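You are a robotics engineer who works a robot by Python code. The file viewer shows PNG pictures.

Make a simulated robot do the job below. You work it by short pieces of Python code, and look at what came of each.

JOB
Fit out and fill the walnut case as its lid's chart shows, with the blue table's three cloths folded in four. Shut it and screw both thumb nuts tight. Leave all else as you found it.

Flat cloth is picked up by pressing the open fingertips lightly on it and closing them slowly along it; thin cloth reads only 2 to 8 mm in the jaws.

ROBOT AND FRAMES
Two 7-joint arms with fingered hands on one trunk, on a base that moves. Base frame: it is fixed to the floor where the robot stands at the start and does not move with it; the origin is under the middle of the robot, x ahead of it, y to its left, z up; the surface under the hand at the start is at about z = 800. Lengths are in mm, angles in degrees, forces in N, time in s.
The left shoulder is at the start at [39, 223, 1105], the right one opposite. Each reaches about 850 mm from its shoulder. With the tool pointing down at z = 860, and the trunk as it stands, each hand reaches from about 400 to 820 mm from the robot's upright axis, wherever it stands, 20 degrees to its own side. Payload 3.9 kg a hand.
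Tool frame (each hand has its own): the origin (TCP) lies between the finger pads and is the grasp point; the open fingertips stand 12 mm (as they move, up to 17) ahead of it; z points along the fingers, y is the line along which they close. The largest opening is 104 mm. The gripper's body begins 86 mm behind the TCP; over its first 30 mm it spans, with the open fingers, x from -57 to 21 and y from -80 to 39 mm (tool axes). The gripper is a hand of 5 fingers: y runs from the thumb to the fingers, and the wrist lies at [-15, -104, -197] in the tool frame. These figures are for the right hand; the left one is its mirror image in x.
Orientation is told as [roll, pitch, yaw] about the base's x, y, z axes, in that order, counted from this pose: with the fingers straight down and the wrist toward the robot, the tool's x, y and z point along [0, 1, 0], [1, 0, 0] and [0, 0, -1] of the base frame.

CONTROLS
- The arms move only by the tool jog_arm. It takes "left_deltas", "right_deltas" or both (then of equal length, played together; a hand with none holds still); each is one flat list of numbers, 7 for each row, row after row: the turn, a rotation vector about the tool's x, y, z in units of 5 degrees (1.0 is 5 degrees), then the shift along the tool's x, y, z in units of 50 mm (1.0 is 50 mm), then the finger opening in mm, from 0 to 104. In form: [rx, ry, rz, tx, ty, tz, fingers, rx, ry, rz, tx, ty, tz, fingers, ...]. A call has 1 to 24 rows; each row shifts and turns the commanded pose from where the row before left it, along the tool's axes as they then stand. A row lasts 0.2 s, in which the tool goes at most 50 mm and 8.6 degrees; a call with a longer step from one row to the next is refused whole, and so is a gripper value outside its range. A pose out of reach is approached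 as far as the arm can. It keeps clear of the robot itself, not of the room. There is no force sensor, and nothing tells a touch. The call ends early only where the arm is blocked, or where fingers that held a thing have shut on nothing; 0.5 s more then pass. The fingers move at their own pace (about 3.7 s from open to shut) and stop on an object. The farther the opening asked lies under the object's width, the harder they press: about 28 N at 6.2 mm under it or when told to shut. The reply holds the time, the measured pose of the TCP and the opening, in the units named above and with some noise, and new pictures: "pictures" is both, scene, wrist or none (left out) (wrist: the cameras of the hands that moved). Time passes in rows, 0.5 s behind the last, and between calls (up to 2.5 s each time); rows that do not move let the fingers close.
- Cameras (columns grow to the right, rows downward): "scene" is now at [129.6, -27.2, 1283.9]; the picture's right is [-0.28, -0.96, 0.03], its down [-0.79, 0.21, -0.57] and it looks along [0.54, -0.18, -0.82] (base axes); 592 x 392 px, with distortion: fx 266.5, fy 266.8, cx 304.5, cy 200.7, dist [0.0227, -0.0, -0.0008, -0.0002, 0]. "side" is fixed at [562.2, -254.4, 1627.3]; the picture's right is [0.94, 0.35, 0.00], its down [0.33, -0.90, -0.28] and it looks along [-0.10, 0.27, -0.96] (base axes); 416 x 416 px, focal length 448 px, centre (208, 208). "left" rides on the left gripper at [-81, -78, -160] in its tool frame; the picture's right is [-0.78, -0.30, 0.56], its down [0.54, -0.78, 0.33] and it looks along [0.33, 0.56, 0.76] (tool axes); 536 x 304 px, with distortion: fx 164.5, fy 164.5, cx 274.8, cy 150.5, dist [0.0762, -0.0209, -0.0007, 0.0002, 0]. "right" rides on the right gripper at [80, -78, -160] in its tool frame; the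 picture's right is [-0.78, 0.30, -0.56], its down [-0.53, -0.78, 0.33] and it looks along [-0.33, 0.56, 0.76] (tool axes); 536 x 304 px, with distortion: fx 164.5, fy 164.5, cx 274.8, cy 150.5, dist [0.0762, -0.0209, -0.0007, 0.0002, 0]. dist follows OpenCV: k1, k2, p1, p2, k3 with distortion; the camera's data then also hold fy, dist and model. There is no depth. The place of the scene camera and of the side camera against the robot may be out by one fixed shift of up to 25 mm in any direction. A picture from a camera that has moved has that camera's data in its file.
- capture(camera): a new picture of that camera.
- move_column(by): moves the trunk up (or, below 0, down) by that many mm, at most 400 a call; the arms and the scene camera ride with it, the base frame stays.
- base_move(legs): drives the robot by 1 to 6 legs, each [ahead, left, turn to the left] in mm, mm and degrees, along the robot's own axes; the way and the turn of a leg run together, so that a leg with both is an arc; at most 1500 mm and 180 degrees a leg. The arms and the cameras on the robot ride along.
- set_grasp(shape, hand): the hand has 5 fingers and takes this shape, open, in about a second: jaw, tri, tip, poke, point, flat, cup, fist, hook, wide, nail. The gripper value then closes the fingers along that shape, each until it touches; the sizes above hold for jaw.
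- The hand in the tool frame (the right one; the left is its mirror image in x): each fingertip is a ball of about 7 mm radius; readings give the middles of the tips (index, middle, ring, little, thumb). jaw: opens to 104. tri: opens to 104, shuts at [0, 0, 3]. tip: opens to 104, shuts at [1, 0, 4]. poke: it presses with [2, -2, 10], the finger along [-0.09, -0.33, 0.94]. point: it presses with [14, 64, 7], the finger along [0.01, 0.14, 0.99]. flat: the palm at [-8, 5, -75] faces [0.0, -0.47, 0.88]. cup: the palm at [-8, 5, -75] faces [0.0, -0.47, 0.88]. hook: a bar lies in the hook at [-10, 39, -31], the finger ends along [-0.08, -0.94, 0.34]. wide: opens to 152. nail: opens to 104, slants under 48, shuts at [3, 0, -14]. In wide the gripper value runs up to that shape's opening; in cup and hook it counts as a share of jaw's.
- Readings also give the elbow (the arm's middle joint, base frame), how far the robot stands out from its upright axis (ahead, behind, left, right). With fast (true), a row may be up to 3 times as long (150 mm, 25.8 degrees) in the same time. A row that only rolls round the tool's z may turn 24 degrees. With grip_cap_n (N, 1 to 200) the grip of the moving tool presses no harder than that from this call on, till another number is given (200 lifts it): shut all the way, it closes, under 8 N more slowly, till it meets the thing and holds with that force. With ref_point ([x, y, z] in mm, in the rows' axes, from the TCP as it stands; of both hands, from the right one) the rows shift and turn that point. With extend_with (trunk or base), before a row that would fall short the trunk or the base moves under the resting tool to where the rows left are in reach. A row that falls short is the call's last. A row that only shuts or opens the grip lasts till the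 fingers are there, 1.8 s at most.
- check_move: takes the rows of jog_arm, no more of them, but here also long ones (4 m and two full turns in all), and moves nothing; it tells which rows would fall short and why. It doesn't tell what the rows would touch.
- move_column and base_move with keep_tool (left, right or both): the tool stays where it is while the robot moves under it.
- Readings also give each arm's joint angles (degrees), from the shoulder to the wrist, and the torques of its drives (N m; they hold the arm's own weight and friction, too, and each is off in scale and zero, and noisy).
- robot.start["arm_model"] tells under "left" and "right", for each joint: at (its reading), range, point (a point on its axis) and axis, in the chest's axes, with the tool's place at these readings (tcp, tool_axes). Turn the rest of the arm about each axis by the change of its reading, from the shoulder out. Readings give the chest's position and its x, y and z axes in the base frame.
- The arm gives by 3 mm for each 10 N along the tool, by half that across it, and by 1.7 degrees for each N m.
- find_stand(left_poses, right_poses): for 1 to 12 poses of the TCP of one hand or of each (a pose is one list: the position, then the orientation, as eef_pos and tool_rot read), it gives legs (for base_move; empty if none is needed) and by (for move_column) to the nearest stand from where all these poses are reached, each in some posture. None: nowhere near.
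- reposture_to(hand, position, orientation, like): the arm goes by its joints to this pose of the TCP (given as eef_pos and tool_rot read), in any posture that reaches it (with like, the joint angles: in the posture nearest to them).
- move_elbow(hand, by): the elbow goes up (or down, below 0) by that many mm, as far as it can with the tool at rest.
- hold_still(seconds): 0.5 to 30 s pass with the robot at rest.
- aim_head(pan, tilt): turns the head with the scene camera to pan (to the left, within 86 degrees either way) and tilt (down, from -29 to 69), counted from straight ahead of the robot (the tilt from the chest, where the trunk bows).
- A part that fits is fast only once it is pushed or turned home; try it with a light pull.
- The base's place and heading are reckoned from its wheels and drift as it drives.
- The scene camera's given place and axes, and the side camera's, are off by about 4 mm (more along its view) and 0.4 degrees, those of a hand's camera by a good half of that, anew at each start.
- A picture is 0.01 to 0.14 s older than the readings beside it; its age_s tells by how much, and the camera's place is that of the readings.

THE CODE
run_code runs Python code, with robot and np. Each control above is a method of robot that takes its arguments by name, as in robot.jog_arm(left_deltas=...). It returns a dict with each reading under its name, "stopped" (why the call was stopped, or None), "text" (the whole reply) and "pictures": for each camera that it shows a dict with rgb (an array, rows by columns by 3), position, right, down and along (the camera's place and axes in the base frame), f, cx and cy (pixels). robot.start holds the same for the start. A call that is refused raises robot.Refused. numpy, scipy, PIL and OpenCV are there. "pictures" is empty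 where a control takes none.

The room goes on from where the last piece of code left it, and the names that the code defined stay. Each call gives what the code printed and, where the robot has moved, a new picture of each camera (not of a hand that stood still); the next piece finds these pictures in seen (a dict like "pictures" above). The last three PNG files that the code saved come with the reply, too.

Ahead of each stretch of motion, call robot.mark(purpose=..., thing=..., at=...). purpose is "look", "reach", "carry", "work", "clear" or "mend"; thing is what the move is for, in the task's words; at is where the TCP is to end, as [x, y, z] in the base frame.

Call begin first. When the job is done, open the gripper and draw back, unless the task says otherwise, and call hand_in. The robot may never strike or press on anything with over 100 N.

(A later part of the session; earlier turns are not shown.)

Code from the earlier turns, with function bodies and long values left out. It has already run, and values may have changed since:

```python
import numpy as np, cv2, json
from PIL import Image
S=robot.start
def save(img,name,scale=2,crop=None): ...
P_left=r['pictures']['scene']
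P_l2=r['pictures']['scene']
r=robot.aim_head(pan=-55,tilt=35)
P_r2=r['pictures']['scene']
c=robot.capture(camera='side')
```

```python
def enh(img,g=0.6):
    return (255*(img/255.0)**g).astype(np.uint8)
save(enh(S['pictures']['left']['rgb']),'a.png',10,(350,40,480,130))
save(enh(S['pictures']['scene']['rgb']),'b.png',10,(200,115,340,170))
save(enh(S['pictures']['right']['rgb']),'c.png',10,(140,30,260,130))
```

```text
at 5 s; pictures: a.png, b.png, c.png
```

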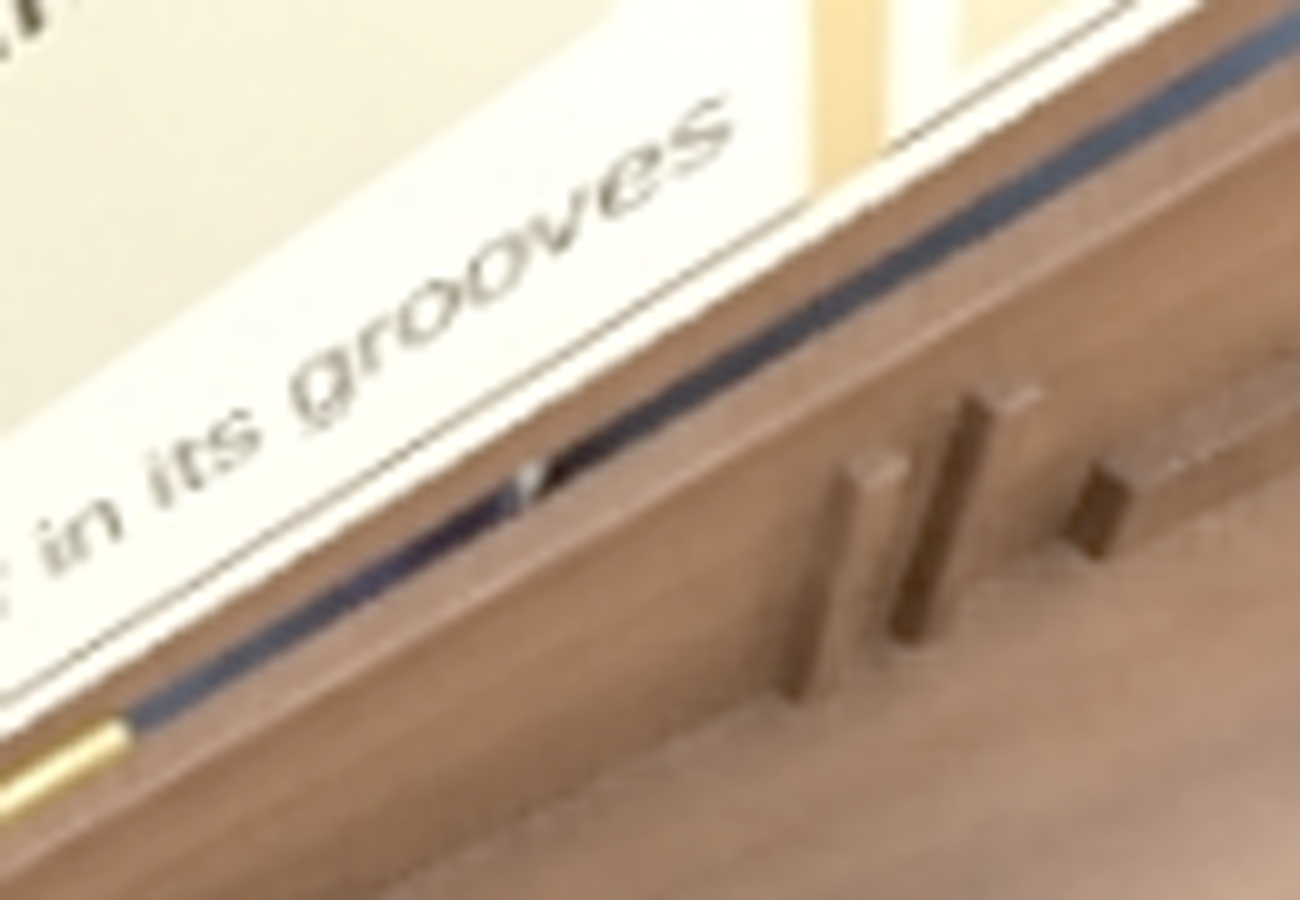

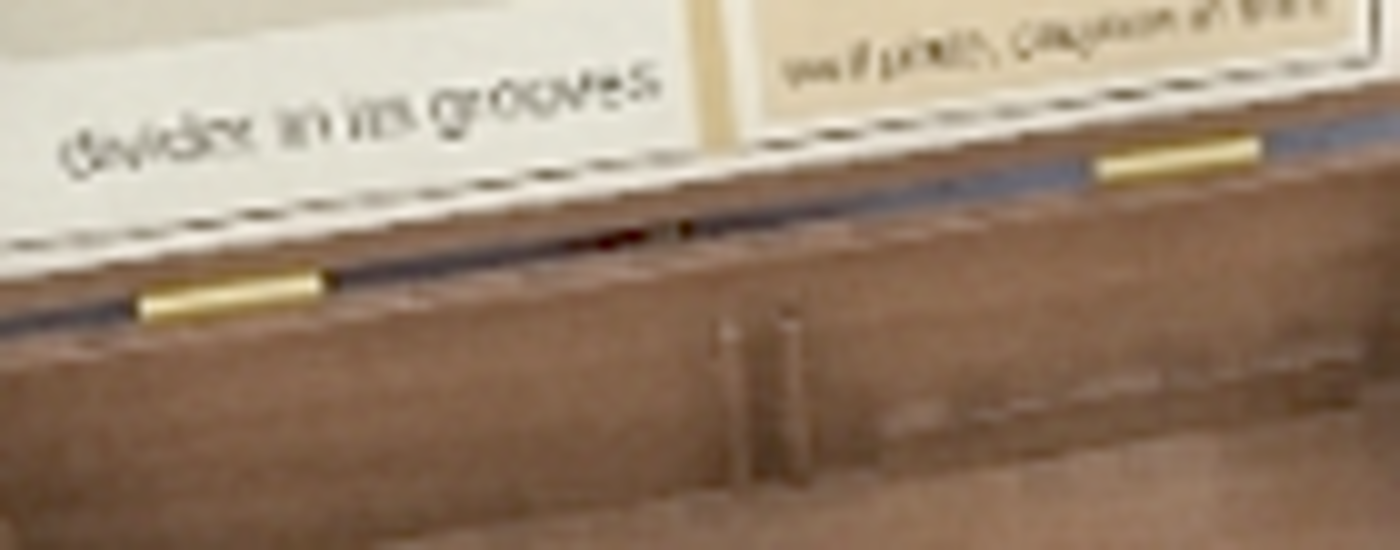

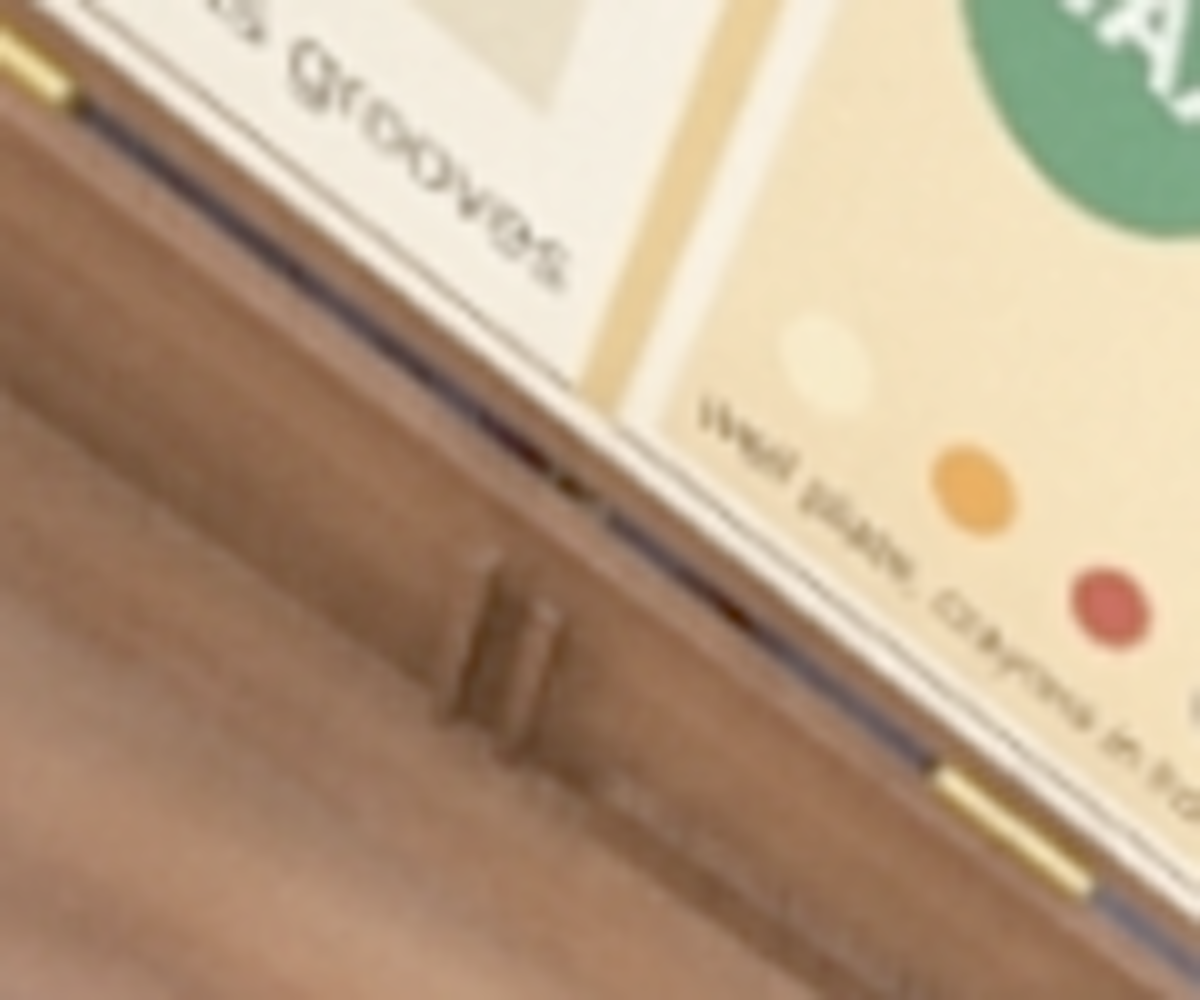

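```python
from scipy.spatial.transform import Rotation as Rot
from scipy.optimize import least_squares
CAL={'scene':np.zeros(9),'side':np.zeros(9),'left':np.zeros(9),'right':np.zeros(9)}
def campose(P,cal=None):
    k=P['kind']; c=(cal or CAL)[k]
    R=np.stack([P['right'],P['down'],P['along']],1)
    u,_,vt=np.linalg.svd(R); R=u@vt
    pos=P['position']+c[0:3]+R@c[3:6]
    R=R@Rot.from_rotvec(np.radians(c[6:9])).as_matrix()
    return pos,R
def Kd(P):
    K=np.array([[P['f'],0,P['cx']],[0,P.get('fy',P['f']),P['cy']],[0,0,1.]])
    return K,np.array(P.get('dist',np.zeros(5)),float)
def proj(P,X,cal=None):
    pos,R=campose(P,cal); X=np.atleast_2d(np.array(X,float))
    c=(X-pos)@R; K,d=Kd(P)
    x=c[:,0]/c[:,2]; y=c[:,1]/c[:,2]; r2=x*x+y*y
    rad=1+d[0]*r2+d[1]*r2*r2+d[4]*r2**3
    xd=x*rad+2*d[2]*x*y+d[3]*(r2+2*x*x); yd=y*rad+d[2]*(r2+2*y*y)+2*d[3]*x*y
    return np.stack([K[0,0]*xd+K[0,2],K[1,1]*yd+K[1,2]],1)
def ray(P,uv):
    pos,R=campose(P); K,d=Kd(P)
    p=cv2.undistortPointsIter(np.array([[uv]],float),K,d,None,None,(3,100,1e-9))[0,0]
    v=R@np.array([p[0],p[1],1]); return pos,v/np.linalg.norm(v)
def onz(P,uv,z):
    o,v=ray(P,uv); return o+v*(z-o[2])/v[2]
def tri(obs):
    A=np.zeros((3,3));b=np.zeros(3)
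    for P,uv in obs:
        o,v=ray(P,uv); M=np.eye(3)-np.outer(v,v); A+=M;b+=M@o
    X=np.linalg.solve(A,b)
    f=lambda X:np.concatenate([proj(P,X)[0]-np.array(uv) for P,uv in obs])
    s=least_squares(f,X); return s.x,np.abs(s.fun).max()
def tag(pics):
    for k,v in pics.items(): v['kind']=k
    return pics
tag(S['pictures'])
for p in (P_left,P_l2,P_r2): p['kind']='scene'
V={'s0':S['pictures']['scene'],'s1':P_left,'s2':P_l2,'s3':P_r2,'sd':S['pictures']['side'],'l0':S['pictures']['left'],'r0':S['pictures']['right']}
np.set_printoptions(precision=1,suppress=True,linewidth=160)
OB={
'cFL':{'s0':(574,686),'sd':(536,369),'l0':(1153,860),'s1':(1069,594)},
'cFR':{'s0':(1136,578),'r0':(668,640),'s3':(641,853)},
'cBL':{'s0':(572,452),'sd':(817,474),'l0':(938,433),'s1':(1170,389)},
'cBR':{'s0':(1040,384),'sd':(609,1010),'r0':(795,400),'s3':(467,702)},
'gBL':{'s0':(552,875),'sd':(463,337),'s1':(958,727)},
'gBR':{'s0':(977,767),'sd':(311,677),'r0':(318,694),'s1':(1390,909)},
'gC':{'s0':(821,1042),'sd':(218,444),'s1':(1097,1027)},
'oBL':{'s0':(1003,757),'sd':(297,704),'r0':(366,703),'s1':(1428,920),'s3':(582,1127)},
'oBR':{'s0':(1355,671),'sd':(116,1103),'r0':(790,851),'s3':(876,818)},
'yBR':{'s0':(518,888),'sd':(472,316),'s1':(930,717)},
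'yC':{'sd':(380,118),'s1':(659,812),'s2':(1009,1102)},
'nutL':{'s0':(329,796),'sd':(625,222),'s1':(849,565),'s2':(1309,957)},
'nutR':{'s0':(1248,605),'sd':(239,1053),'s3':(766,809)},
'lidTL':{'sd':(966,358),'l0':(638,90),'s1':(1277,57)},
'lidTR':{'s0':(1064,78),'sd':(706,1056),'r0':(1024,178),'s3':(338,437)},
'oil':{'s0':(474,445),'l0':(832,457),'s2':(1744,862)},
'plFR':{'s0':(346,738),'l0':(851,812),'s1':(877,525),'s2':(1352,928)},
'plFL':{'s0':(66,797),'l0':(681,880),'s1':(712,467),'s2':(1191,778),'sd':(750,84)},
'plBL':{'s0':(137,571),'s1':(817,335),'s2':(1346,692),'sd':(973,152)},
'holeR':{'s0':(957,46),'r0':(964,18),'s3':(178,442)},
}
OB={k:{c:(np.array(p)+0.5)/3 for c,p in v.items()} for k,v in OB.items()}
def montage(items,name,half=12,sc=8,cols=8):
    tiles=[]
    for lab,P,uv in items:
        M=np.array([[sc,0,half*sc-(uv[0]-0.5)*sc-0.5],[0,sc,half*sc-(uv[1]-0.5)*sc-0.5]])
        t=cv2.warpAffine(enh(P['rgb'],0.8),M,(2*half*sc,2*half*sc),flags=cv2.INTER_CUBIC)
        c=half*sc
        for a,b in (((c-20,c),(c-6,c)),((c+6,c),(c+20,c)),((c,c-20),(c,c-6)),((c,c+6),(c,c+20))): cv2.line(t,a,b,(0,255,0),1)
        cv2.putText(t,lab,(3,14),0,0.5,(255,0,255),2); tiles.append(t)
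    while len(tiles)%cols: tiles.append(np.zeros_like(tiles[0]))
    Image.fromarray(np.vstack([np.hstack(tiles[i:i+cols]) for i in range(0,len(tiles),cols)])).save(name)
it=[(k+' '+c,V[c],p) for k,v in OB.items() for c,p in v.items()]
montage(it[:40],'a.png'); montage(it[40:],'b.png')
for k,v in OB.items():
    X,e=tri([(V[c],p) for c,p in v.items()]); print(k,X,round(e,1))
```

```text
cFL [383.9  74.2 888. ] 5.8
cFR [ 369.4 -250.4  890.5] 1.7
cBL [557.7  67.9 893.2] 7.8
cBR [ 551.1 -256.   887.1] 6.3
gBL [309.1 118.5 818.6] 0.9
gBR [ 308.7 -138.5  809.3] 5.1
gC [186.9  -9.6 818.7] 1.6
oBL [ 310.3 -154.1  811.1] 5.1
oBR [ 305.6 -398.6  818.2] 2.0
yBR [308.3 137.3 816.2] 0.9
yC [187.8 256.9 817.2] 1.2
nutL [382.5 229.3 834.5] 1.9
nutR [ 364.7 -346.6  833.2] 1.2
lidTL [ 613.6   68.3 1058.9] 9.8
lidTR [ 598.4 -260.3 1063.7] 10.5
oil [590.4 133.4 881.2] 7.1
plFR [424.3 227.9 820.1] 7.8
plFL [427.2 374.4 816.8] 8.7
plBL [589.  370.  828.3] 1.5
holeR [ 686.7 -211.7 1055.7] 6.1
at 5 s; pictures: a.png, b.png
```

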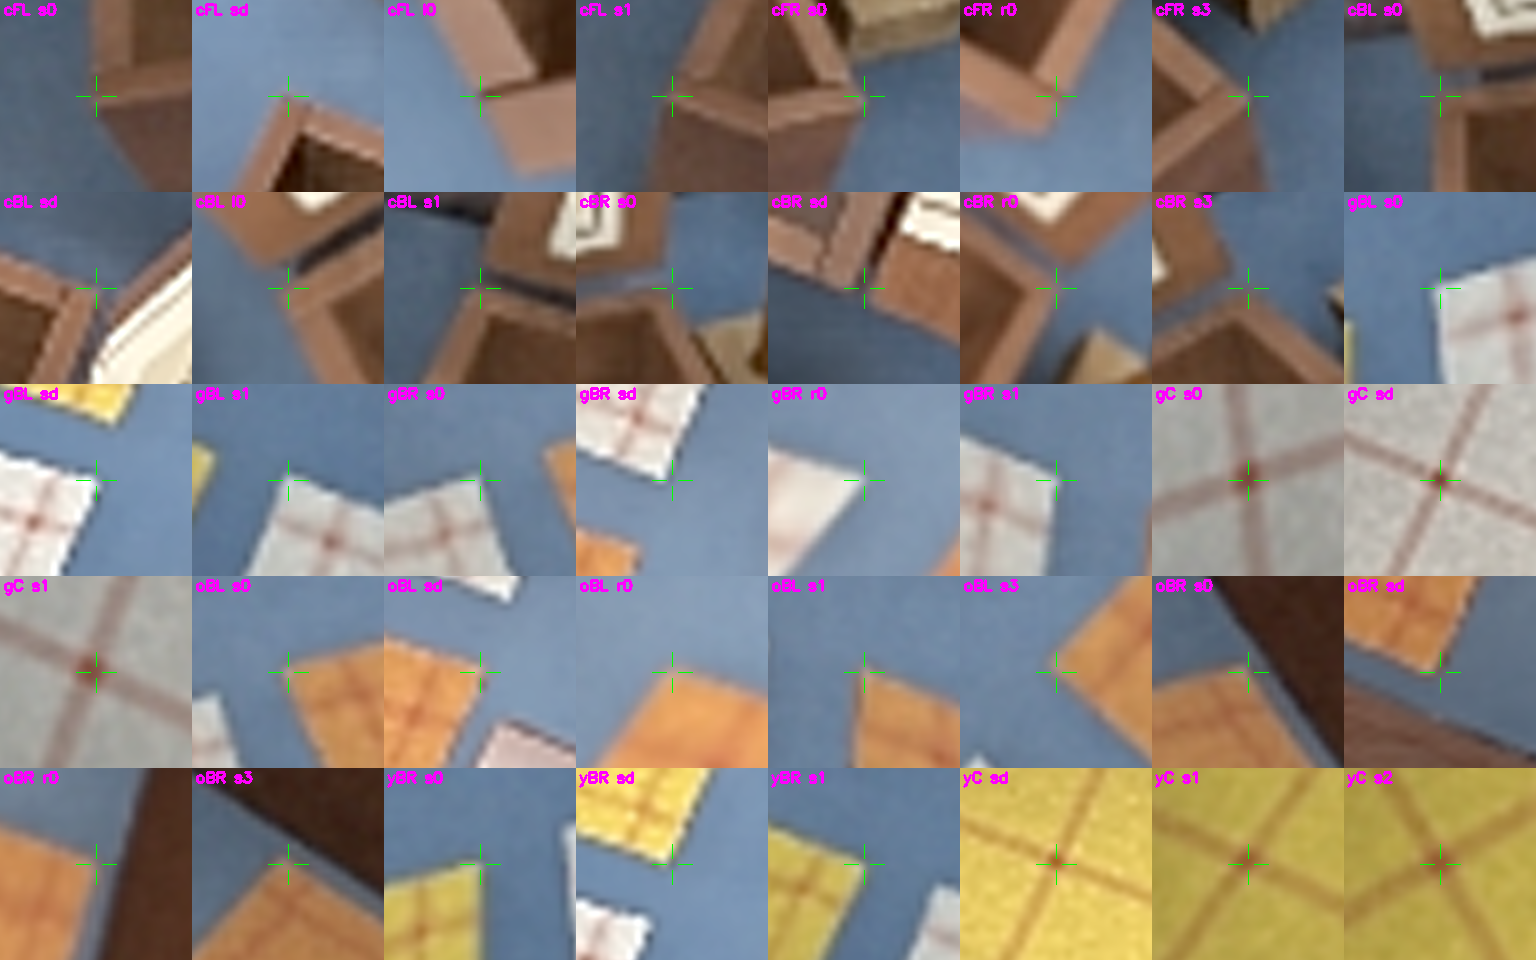

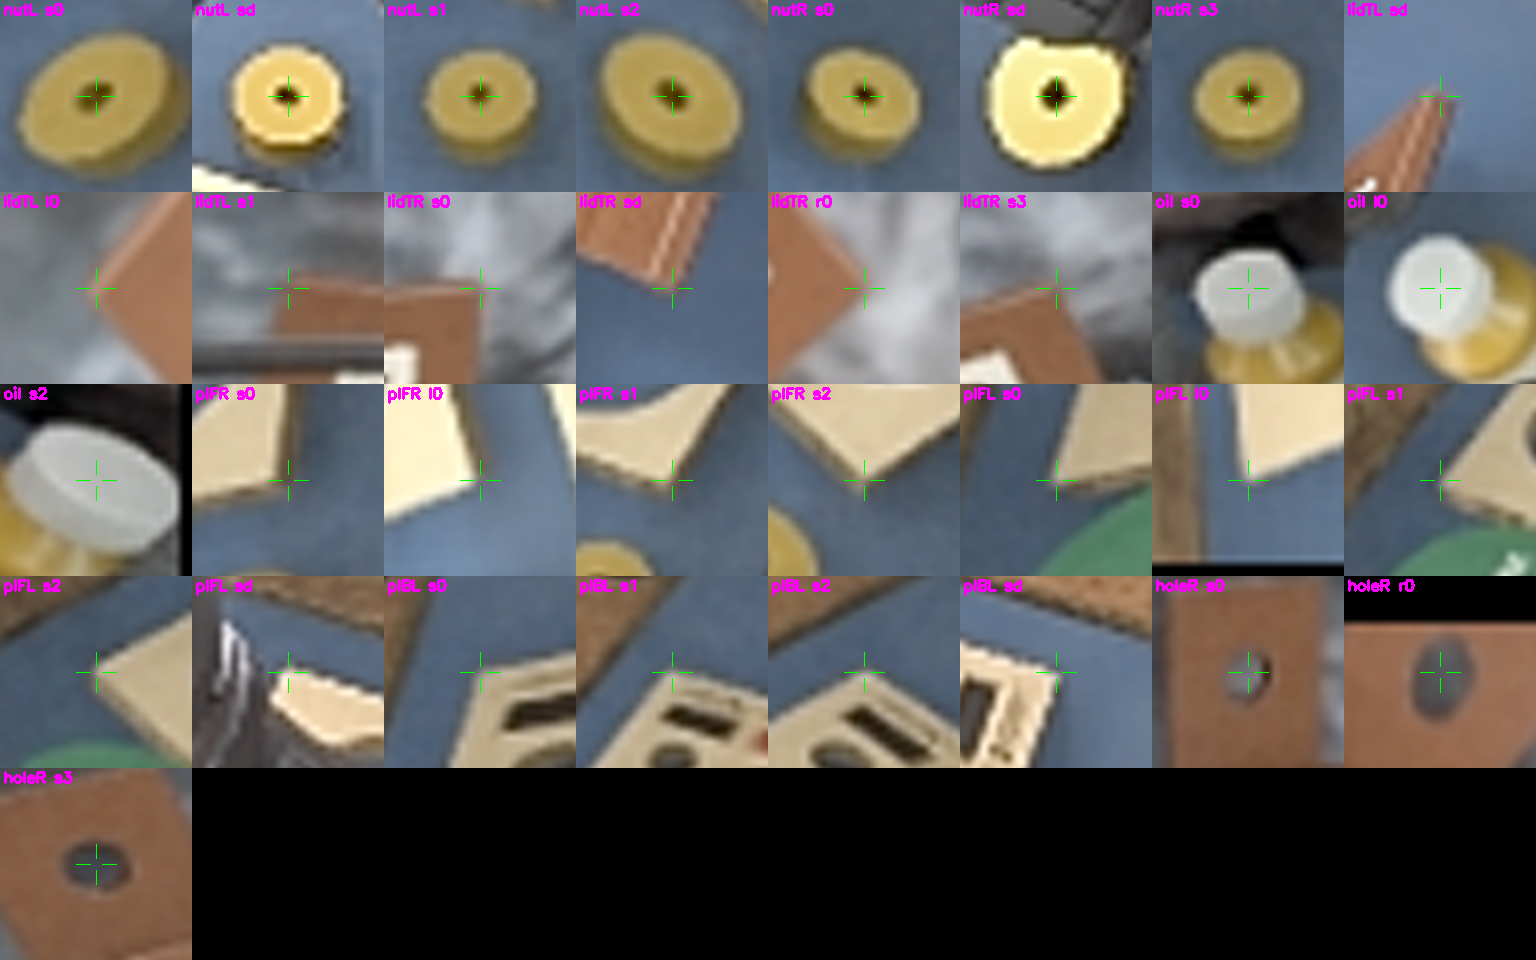

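```python
def adj(k,c,dx,dy): OB[k][c]=OB[k][c]+np.array([dx,dy])/8.
adj('cFL','l0',38,80); adj('cFR','r0',-10,40); adj('cBL','l0',-8,3); adj('cBR','r0',-2,0); adj('cBR','s0',-4,2);adj('cFL','sd',2,-3)
adj('gBR','sd',-5,2); adj('gBL','s0',-7,0); adj('gC','s1',-5,0); adj('oBL','s1',-3,-5); adj('oBL','s3',0,-6); adj('oBR','s0',0,-8); adj('oBR','sd',-4,2);adj('oBR','r0',-3,0)
adj('oil','s0',-3,-12); adj('oil','l0',-3,-8); adj('oil','s2',10,-12); adj('plFR','s0',-10,0);adj('plFR','s1',-3,2)
adj('lidTL','sd',-2,-8); adj('lidTR','sd',-12,-3); adj('lidTL','s1',0,-5); adj('holeR','r0',2,5)
adj('plFL','sd',-8,-6)
def bundle(OB,V,extra=None,verbose=True,sig=0.5):
    names=list(OB); 
    X0=np.array([tri([(V[c],p) for c,p in OB[k].items()])[0] for k in names])
    kinds=['scene','side','left','right']
    pri={'scene':[15]*3+[3,3,5]+[.4]*3,'side':[15]*3+[3,3,5]+[.4]*3,'left':[.01]*3+[2,2,3]+[.25]*3,'right':[.01]*3+[2,2,3]+[.25]*3}
    def un(x): return {k:x[9*i:9*i+9] for i,k in enumerate(kinds)},x[36:].reshape(-1,3)
    def f(x):
        cal,X=un(x); r=[]
        for i,k in enumerate(names):
            for c,p in OB[k].items(): r.append((proj(V[c],X[i],cal)[0]-p)/sig)
        for k in kinds: r.append(cal[k]/np.array(pri[k]))
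        if extra: r.append(np.atleast_1d(extra(cal,dict(zip(names,X)))))
        return np.concatenate(r)
    s=least_squares(f,np.concatenate([CAL[k] for k in kinds]+[X0.ravel()]),loss='soft_l1',f_scale=2)
    cal,X=un(s.x)
    cov=np.linalg.inv(s.jac.T@s.jac); sd=np.sqrt(np.diag(cov))
    if verbose:
        for i,k in enumerate(kinds): print(k,np.round(cal[k],2).tolist(),sd[9*i:9*i+9])
        for i,k in enumerate(names): print(k,X[i],sd[36+3*i:39+3*i],{c:round(float(np.linalg.norm(proj(V[c],X[i],cal)[0]-p)),1) for c,p in OB[k].items()})
    return cal,dict(zip(names,X))
def extra(cal,X):
    zs=np.array([X[k][2] for k in ['gBL','gBR','gC','oBL','oBR','yBR','yC']]); zc=np.array([X[k][2] for k in ['cFL','cFR','cBL','cBR']])
    return np.concatenate([(zs-zs.mean())/1.0,(zc-zc.mean())/0.3,[(X['nutL'][2]-X['nutR'][2])/0.3]])
cal,X=bundle(OB,V,extra)
```

```text
scene [-4.75, -9.39, -13.97, -0.8, 0.49, 6.71, -0.09, 0.07, -0.08] [4.3 2.1 3.4 0.8 1.5 1.9 0.1 0.1 0.1]
side [-3.45, -10.11, -13.95, -0.26, 0.44, 1.11, -0.08, -0.06, -0.03] [5.1 4.3 7.3 3.  3.  4.9 0.1 0.2 0.1]
left [0.0, -0.0, -0.0, 0.11, -0.28, 1.17, -0.08, -0.18, -0.12] [0.  0.  0.  1.8 1.7 2.5 0.2 0.2 0.1]
right [-0.0, 0.0, 0.0, 0.05, -0.22, -2.22, -0.1, -0.11, -0.11] [0.  0.  0.  1.7 1.8 2.2 0.2 0.2 0.1]
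cFL [377.1  71.  874.5] [1.9 2.5 4.1] {'s0': 0.4, 'sd': 0.4, 'l0': 0.4, 's1': 0.7}
cFR [ 364.  -258.5  874.6] [2.  2.7 4.1] {'s0': 0.9, 'r0': 0.7, 's3': 0.2}
cBL [559.1  63.6 874.6] [3.3 2.5 4.1] {'s0': 0.3, 'sd': 0.4, 'l0': 0.8, 's1': 0.7}
cBR [ 547.7 -264.7  874.4] [3.2 2.8 4.1] {'s0': 0.6, 'sd': 1.2, 'r0': 0.5, 's3': 0.3}
gBL [305.3 108.8 801.1] [2.1 2.9 5. ] {'s0': 0.5, 'sd': 0.2, 's1': 0.5}
gBR [ 303.4 -142.4  800.5] [2.  1.8 5. ] {'s0': 0.2, 'sd': 0.3, 'r0': 0.3, 's1': 0.3}
gC [183.8 -18.8 800.9] [2.9 1.9 5. ] {'s0': 0.2, 'sd': 0.0, 's1': 0.2}
oBL [ 305.4 -160.1  800.9] [2.  1.9 5. ] {'s0': 0.3, 'sd': 0.8, 'r0': 0.3, 's1': 0.3, 's3': 0.2}
oBR [ 302.4 -410.   801.1] [2.2 4.5 5. ] {'s0': 0.8, 'sd': 0.3, 'r0': 0.2, 's3': 0.6}
yBR [304.1 126.3 800.4] [2.1 3.1 5. ] {'s0': 0.2, 'sd': 0.3, 's1': 0.2}
yC [184.2 248.5 800.6] [2.9 4.5 5. ] {'sd': 0.2, 's1': 0.3, 's2': 0.1}
nutL [379.3 220.9 814.9] [2.1 4.2 4.8] {'s0': 0.2, 'sd': 0.1, 's1': 0.1, 's2': 0.2}
nutR [ 361.  -358.   814.9] [2.1 3.8 4.8] {'s0': 0.0, 'sd': 0.3, 's3': 0.4}
lidTL [ 604.1   62.6 1055.9] [3.8 2.4 2.4] {'sd': 0.0, 'l0': 0.2, 's1': 0.3}
lidTR [ 592.  -267.2 1056.3] [3.7 2.8 2.4] {'s0': 0.3, 'sd': 0.3, 'r0': 0.2, 's3': 0.3}
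oil [597.2 130.5 862.7] [4.4 3.2 4.8] {'s0': 0.5, 'l0': 0.6, 's2': 0.3}
plFR [421.2 222.8 806.3] [2.3 4.2 5. ] {'s0': 0.1, 'l0': 0.3, 's1': 0.5, 's2': 0.3}
plFL [420.6 360.  809.2] [2.3 5.8 4.9] {'s0': 0.2, 'l0': 0.2, 's1': 0.6, 's2': 0.3, 'sd': 0.3}
plBL [585.8 361.5 807.8] [3.8 5.9 5. ] {'s0': 0.2, 's1': 0.4, 's2': 0.2, 'sd': 0.2}
holeR [ 596.  -202.1 1075.3] [5.  2.3 2.6] {'s0': 0.3, 'r0': 0.0, 's3': 0.3}
at 5 s; pictures: none, as the robot has not moved
```

```python
def extra(cal,X):
    zs=np.array([X[k][2] for k in ['gBL','gBR','gC','oBL','oBR','yBR','yC']]); zc=np.array([X[k][2] for k in ['cFL','cFR','cBL','cBR']])
    return np.concatenate([(zs-801)/1.5,(zc-zc.mean())/0.3,[(X['nutL'][2]-X['nutR'][2])/0.3]])
cal,X=bundle(OB,V,extra,verbose=False); CAL.update(cal)
def t3(**kw):
    Xp,e=tri([(V[c],(np.array(p)+.5)/3) for c,p in kw.items()]); return np.round(Xp,1),round(float(e),1)
print('table BL',onz(V['s0'],(135/3,495/3),800),onz(V['sd'],(1093/3,168/3),800),'BR',onz(V['s0'],(1128/3,336/3),800),'FR',onz(V['s0'],(1677/3,1120/3),800))
# cabinet lower edge
def ortho(P,z,x0,x1,y0,y1,s=2,grid=50,g=0.85):
    xs=np.arange(x1,x0,-1/s); ys=np.arange(y1,y0,-1/s)
    XX,YY=np.meshgrid(xs,ys,indexing='ij')
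    pts=np.stack([XX.ravel(),YY.ravel(),np.full(XX.size,z)],1)
    uv=proj(P,pts).reshape(XX.shape+(2,)).astype(np.float32)-0.5
    im=cv2.remap(enh(P['rgb'],g),uv[...,0],uv[...,1],cv2.INTER_CUBIC)
    if grid:
        ov=im.copy()
        for x in range(int(np.ceil(x0/grid)*grid),int(x1),grid):
            r_=int(round((x1-x)*s)); cv2.line(ov,(0,r_),(im.shape[1],r_),(0,255,255),1)
        for y in range(int(np.ceil(y0/grid)*grid),int(y1),grid):
            c_=int(round((y1-y)*s)); cv2.line(ov,(c_,0),(c_,im.shape[0]),(0,255,255),1)
        im=cv2.addWeighted(im,0.65,ov,0.35,0)
        for x in range(int(np.ceil(x0/grid)*grid),int(x1),grid): cv2.putText(im,str(x),(2,int((x1-x)*s)-2),0,0.45,(255,0,255),1)
        for y in range(int(np.ceil(y0/grid)*grid),int(y1),grid): cv2.putText(im,str(y),(int((y1-y)*s)+2,12),0,0.45,(255,0,255),1)
    return im
def put(im,n): Image.fromarray(im).save(n)
put(ortho(V['sd'],800,0,760,-480,420,1.6),'a.png')
put(ortho(V['s0'],800,0,760,-480,420,1.6),'b.png')
put(ortho(V['s1'],800,0,760,-300,600,1.6),'c.png')
for c,p in (('l0',(330,0)),('l0',(0,580)),('r0',(1152,0)),('r0',(1608,680)),('s3',(0,350)),('s3',(590,238)),('s2',(742,110)),('s2',(1776,330)),('sd',(1210,0)),('sd',(828,1248))):
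    o,v=ray(V[c],np.array(p)/3); print(c,p,o,'slope dz/dx',round(v[2]/v[0],3),[np.round(o+v*(x-o[0])/v[0]) for x in (680,700,720)])
```

```text
table BL [670.6 386.  800. ] [667.9 383.8 800. ] BR [ 668.7 -412.7  800. ] FR [  40.4 -415.3  800. ]
l0 (330, 0) [ 424.6   26.1 1104.2] slope dz/dx 0.032 [array([ 680.,  130., 1112.]), array([ 700.,  138., 1113.]), array([ 720.,  147., 1114.])]
l0 (0, 580) [ 424.6   26.1 1104.2] slope dz/dx 0.05 [array([ 680.,  551., 1117.]), array([ 700.,  592., 1118.]), array([ 720.,  633., 1119.])]
r0 (1152, 0) [ 327.3 -181.5 1146.2] slope dz/dx -0.094 [array([ 680., -271., 1113.]), array([ 700., -276., 1111.]), array([ 720., -281., 1109.])]
r0 (1608, 680) [ 327.3 -181.5 1146.2] slope dz/dx -0.114 [array([  680., -1104.,  1106.]), array([  700., -1156.,  1104.]), array([  720., -1209.,  1102.])]
s3 (0, 350) [ 103.4 -103.9 1294.1] slope dz/dx -0.331 [array([ 680., -175., 1103.]), array([ 700., -177., 1096.]), array([ 720., -179., 1090.])]
s3 (590, 238) [ 103.4 -103.9 1294.1] slope dz/dx -0.328 [array([ 680., -512., 1105.]), array([ 700., -526., 1098.]), array([ 720., -540., 1092.])]
s2 (742, 110) [  89.9   91.4 1295.6] slope dz/dx -0.32 [array([ 680., 1993., 1106.]), array([ 700., 2057., 1100.]), array([ 720., 2122., 1094.])]
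s2 (1776, 330) [  89.9   91.4 1295.6] slope dz/dx -0.325 [array([ 680.,  264., 1104.]), array([ 700.,  269., 1097.]), array([ 720.,  275., 1091.])]
sd (1210, 0) [ 558.3 -264.6 1612. ] slope dz/dx -5.29 [array([680., 382., 968.]), array([700., 488., 862.]), array([720., 594., 757.])]
sd (828, 1248) [ 558.3 -264.6 1612. ] slope dz/dx -5.49 [array([ 680., -327.,  944.]), array([ 700., -337.,  834.]), array([ 720., -348.,  724.])]
at 5 s; pictures: a.png, b.png, c.png
```

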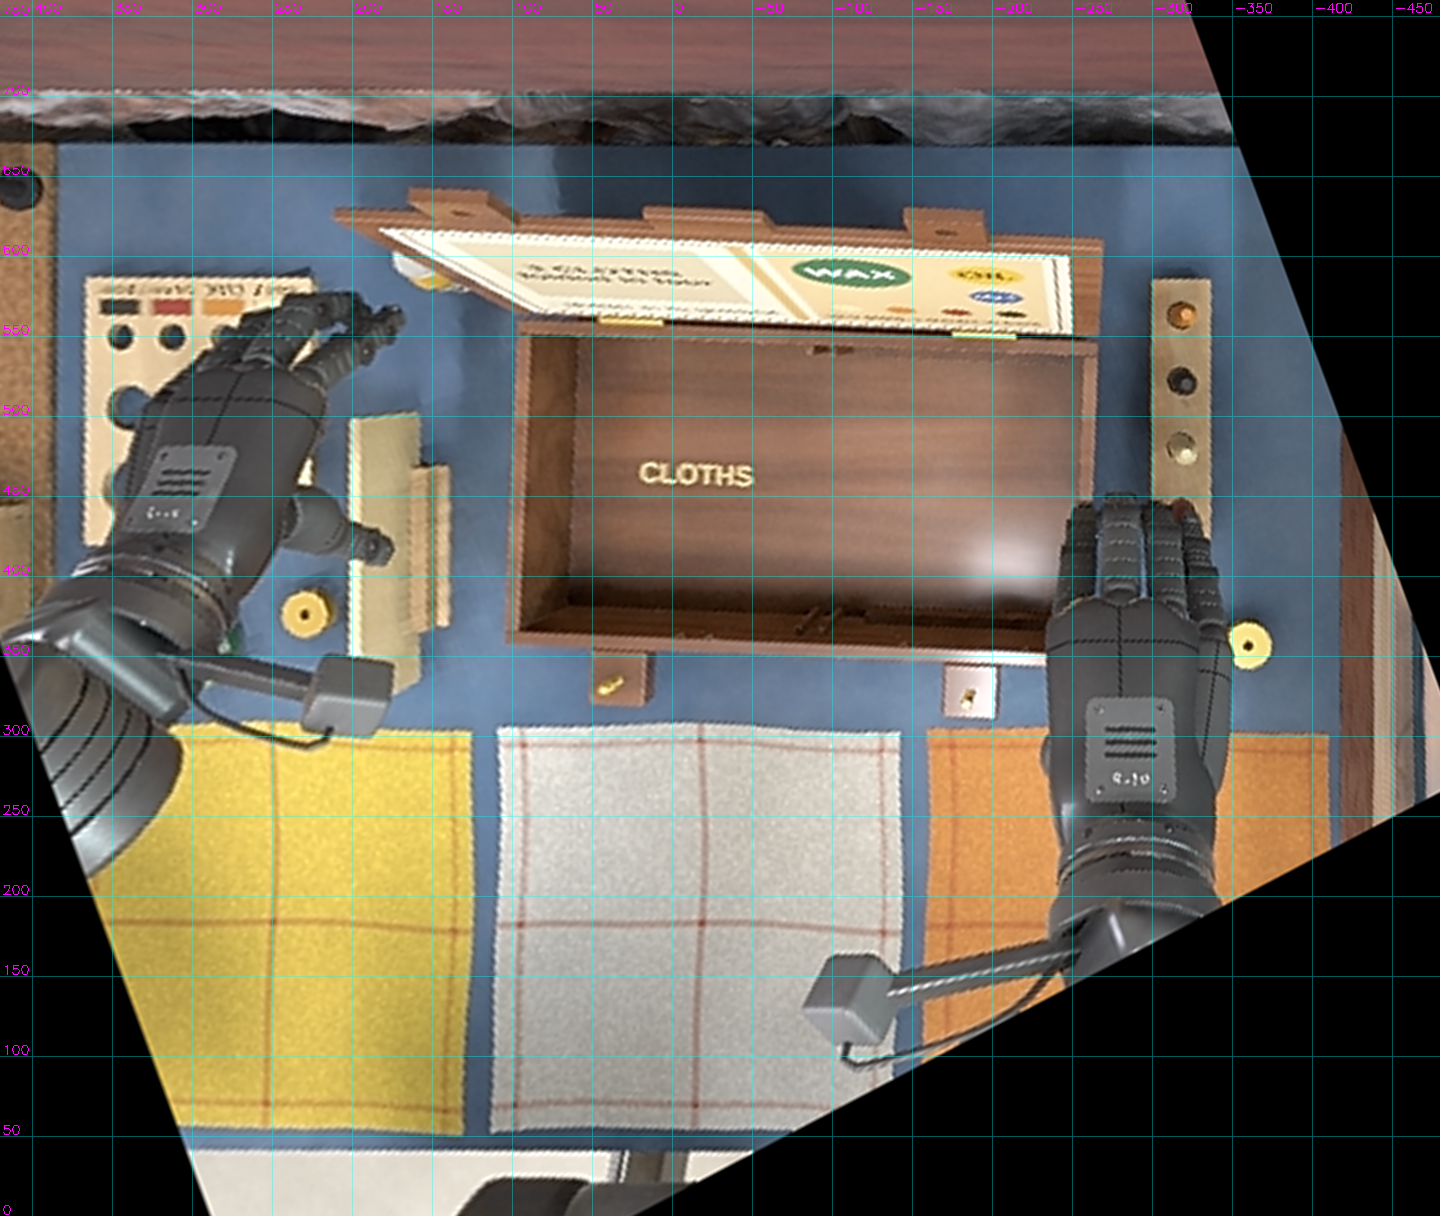

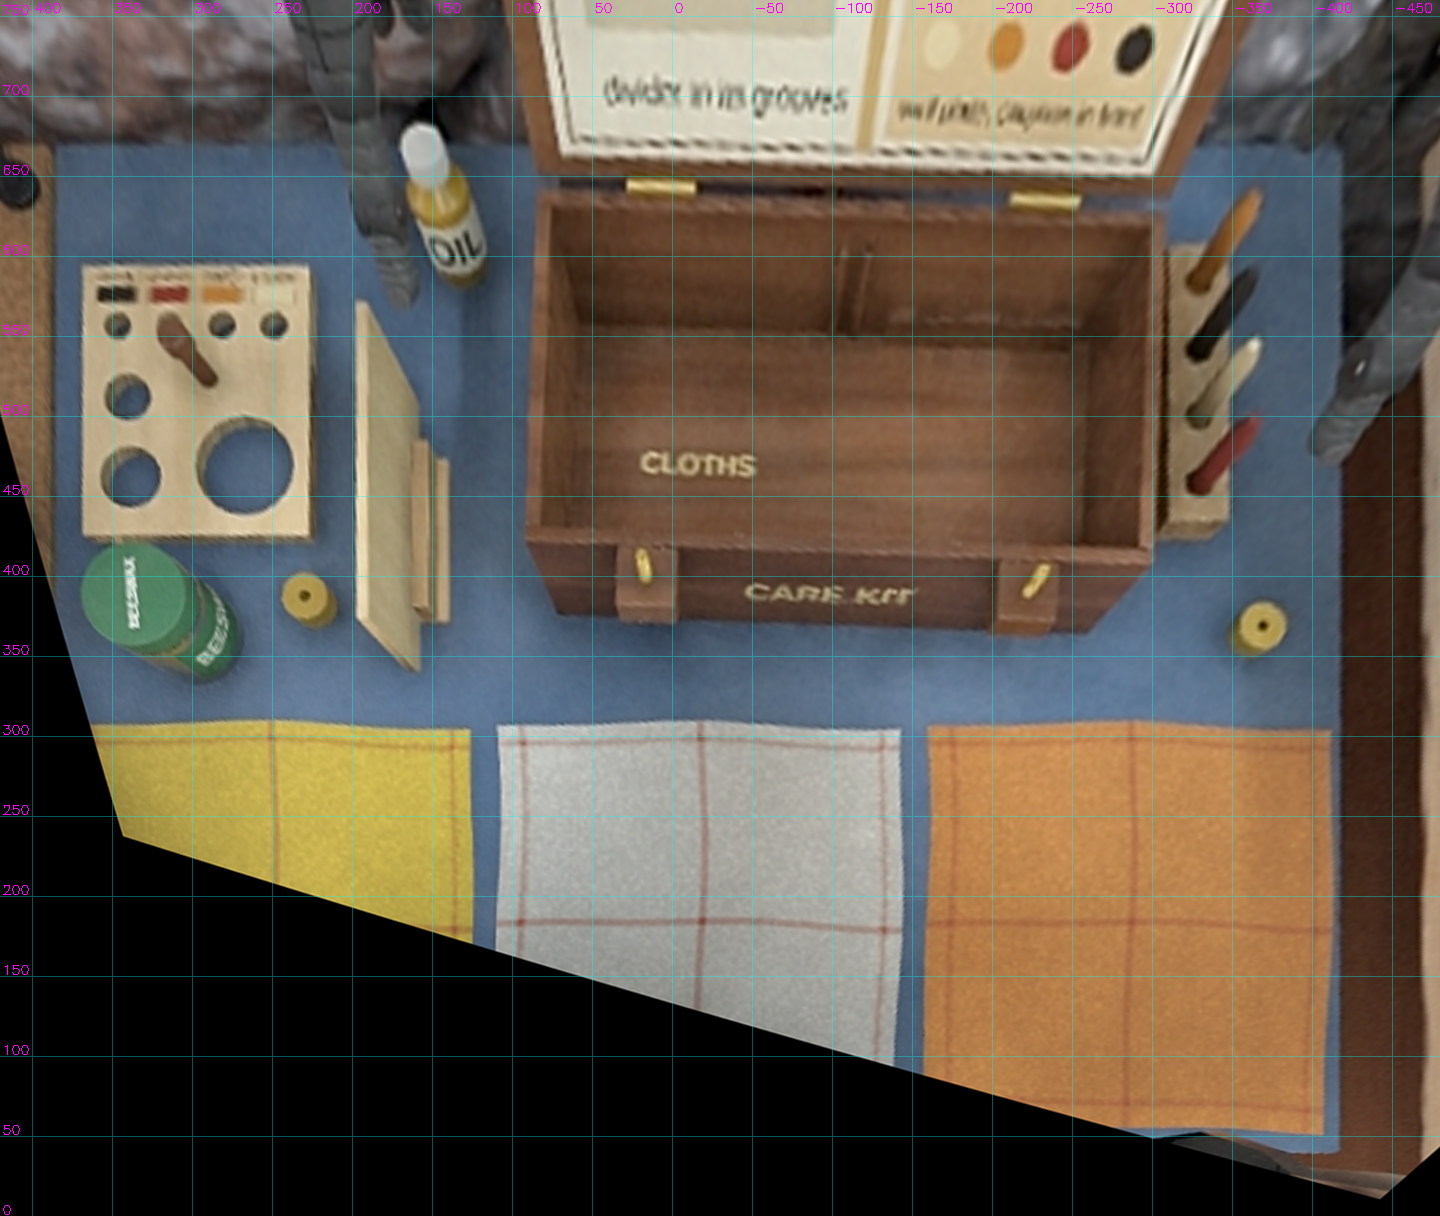

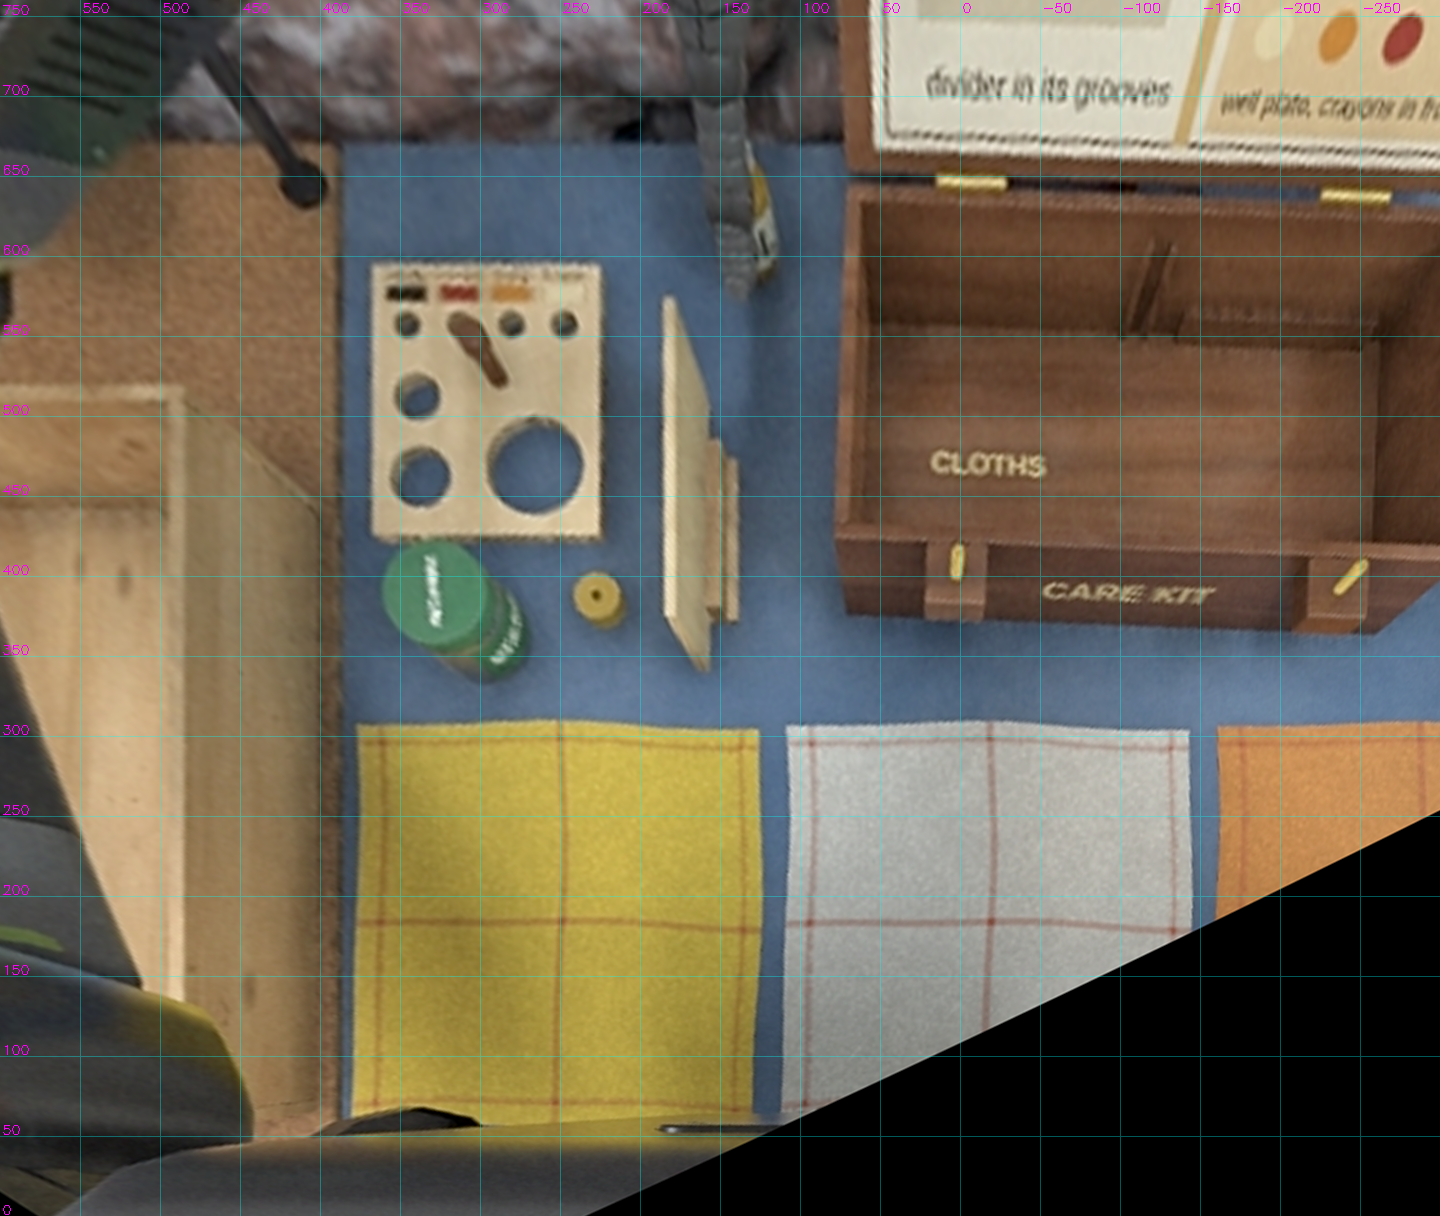

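```python
def crop(P,box,sc,g=0.8,grid=10):
    x0,y0,x1,y1=box
    im=cv2.resize(enh(P['rgb'][y0:y1,x0:x1],g),None,fx=sc,fy=sc,interpolation=cv2.INTER_CUBIC)
    for x in range(int(np.ceil(x0/grid)*grid),x1,grid):
        cv2.line(im,((x-x0)*sc,0),((x-x0)*sc,8),(0,255,0),1); cv2.putText(im,str(x),((x-x0)*sc-12,20),0,0.4,(0,255,0),1)
    for y in range(int(np.ceil(y0/grid)*grid),y1,grid):
        cv2.line(im,(0,(y-y0)*sc),(8,(y-y0)*sc),(0,255,0),1); cv2.putText(im,str(y),(10,(y-y0)*sc+4),0,0.4,(0,255,0),1)
    return im
put(crop(V['s0'],(0,130,200,320),7),'a.png')
put(crop(V['sd'],(130,30,330,160),7),'b.png')
put(crop(V['s2'],(370,220,592,380),7),'c.png')
```

```text
at 5 s; pictures: a.png, b.png, c.png
```

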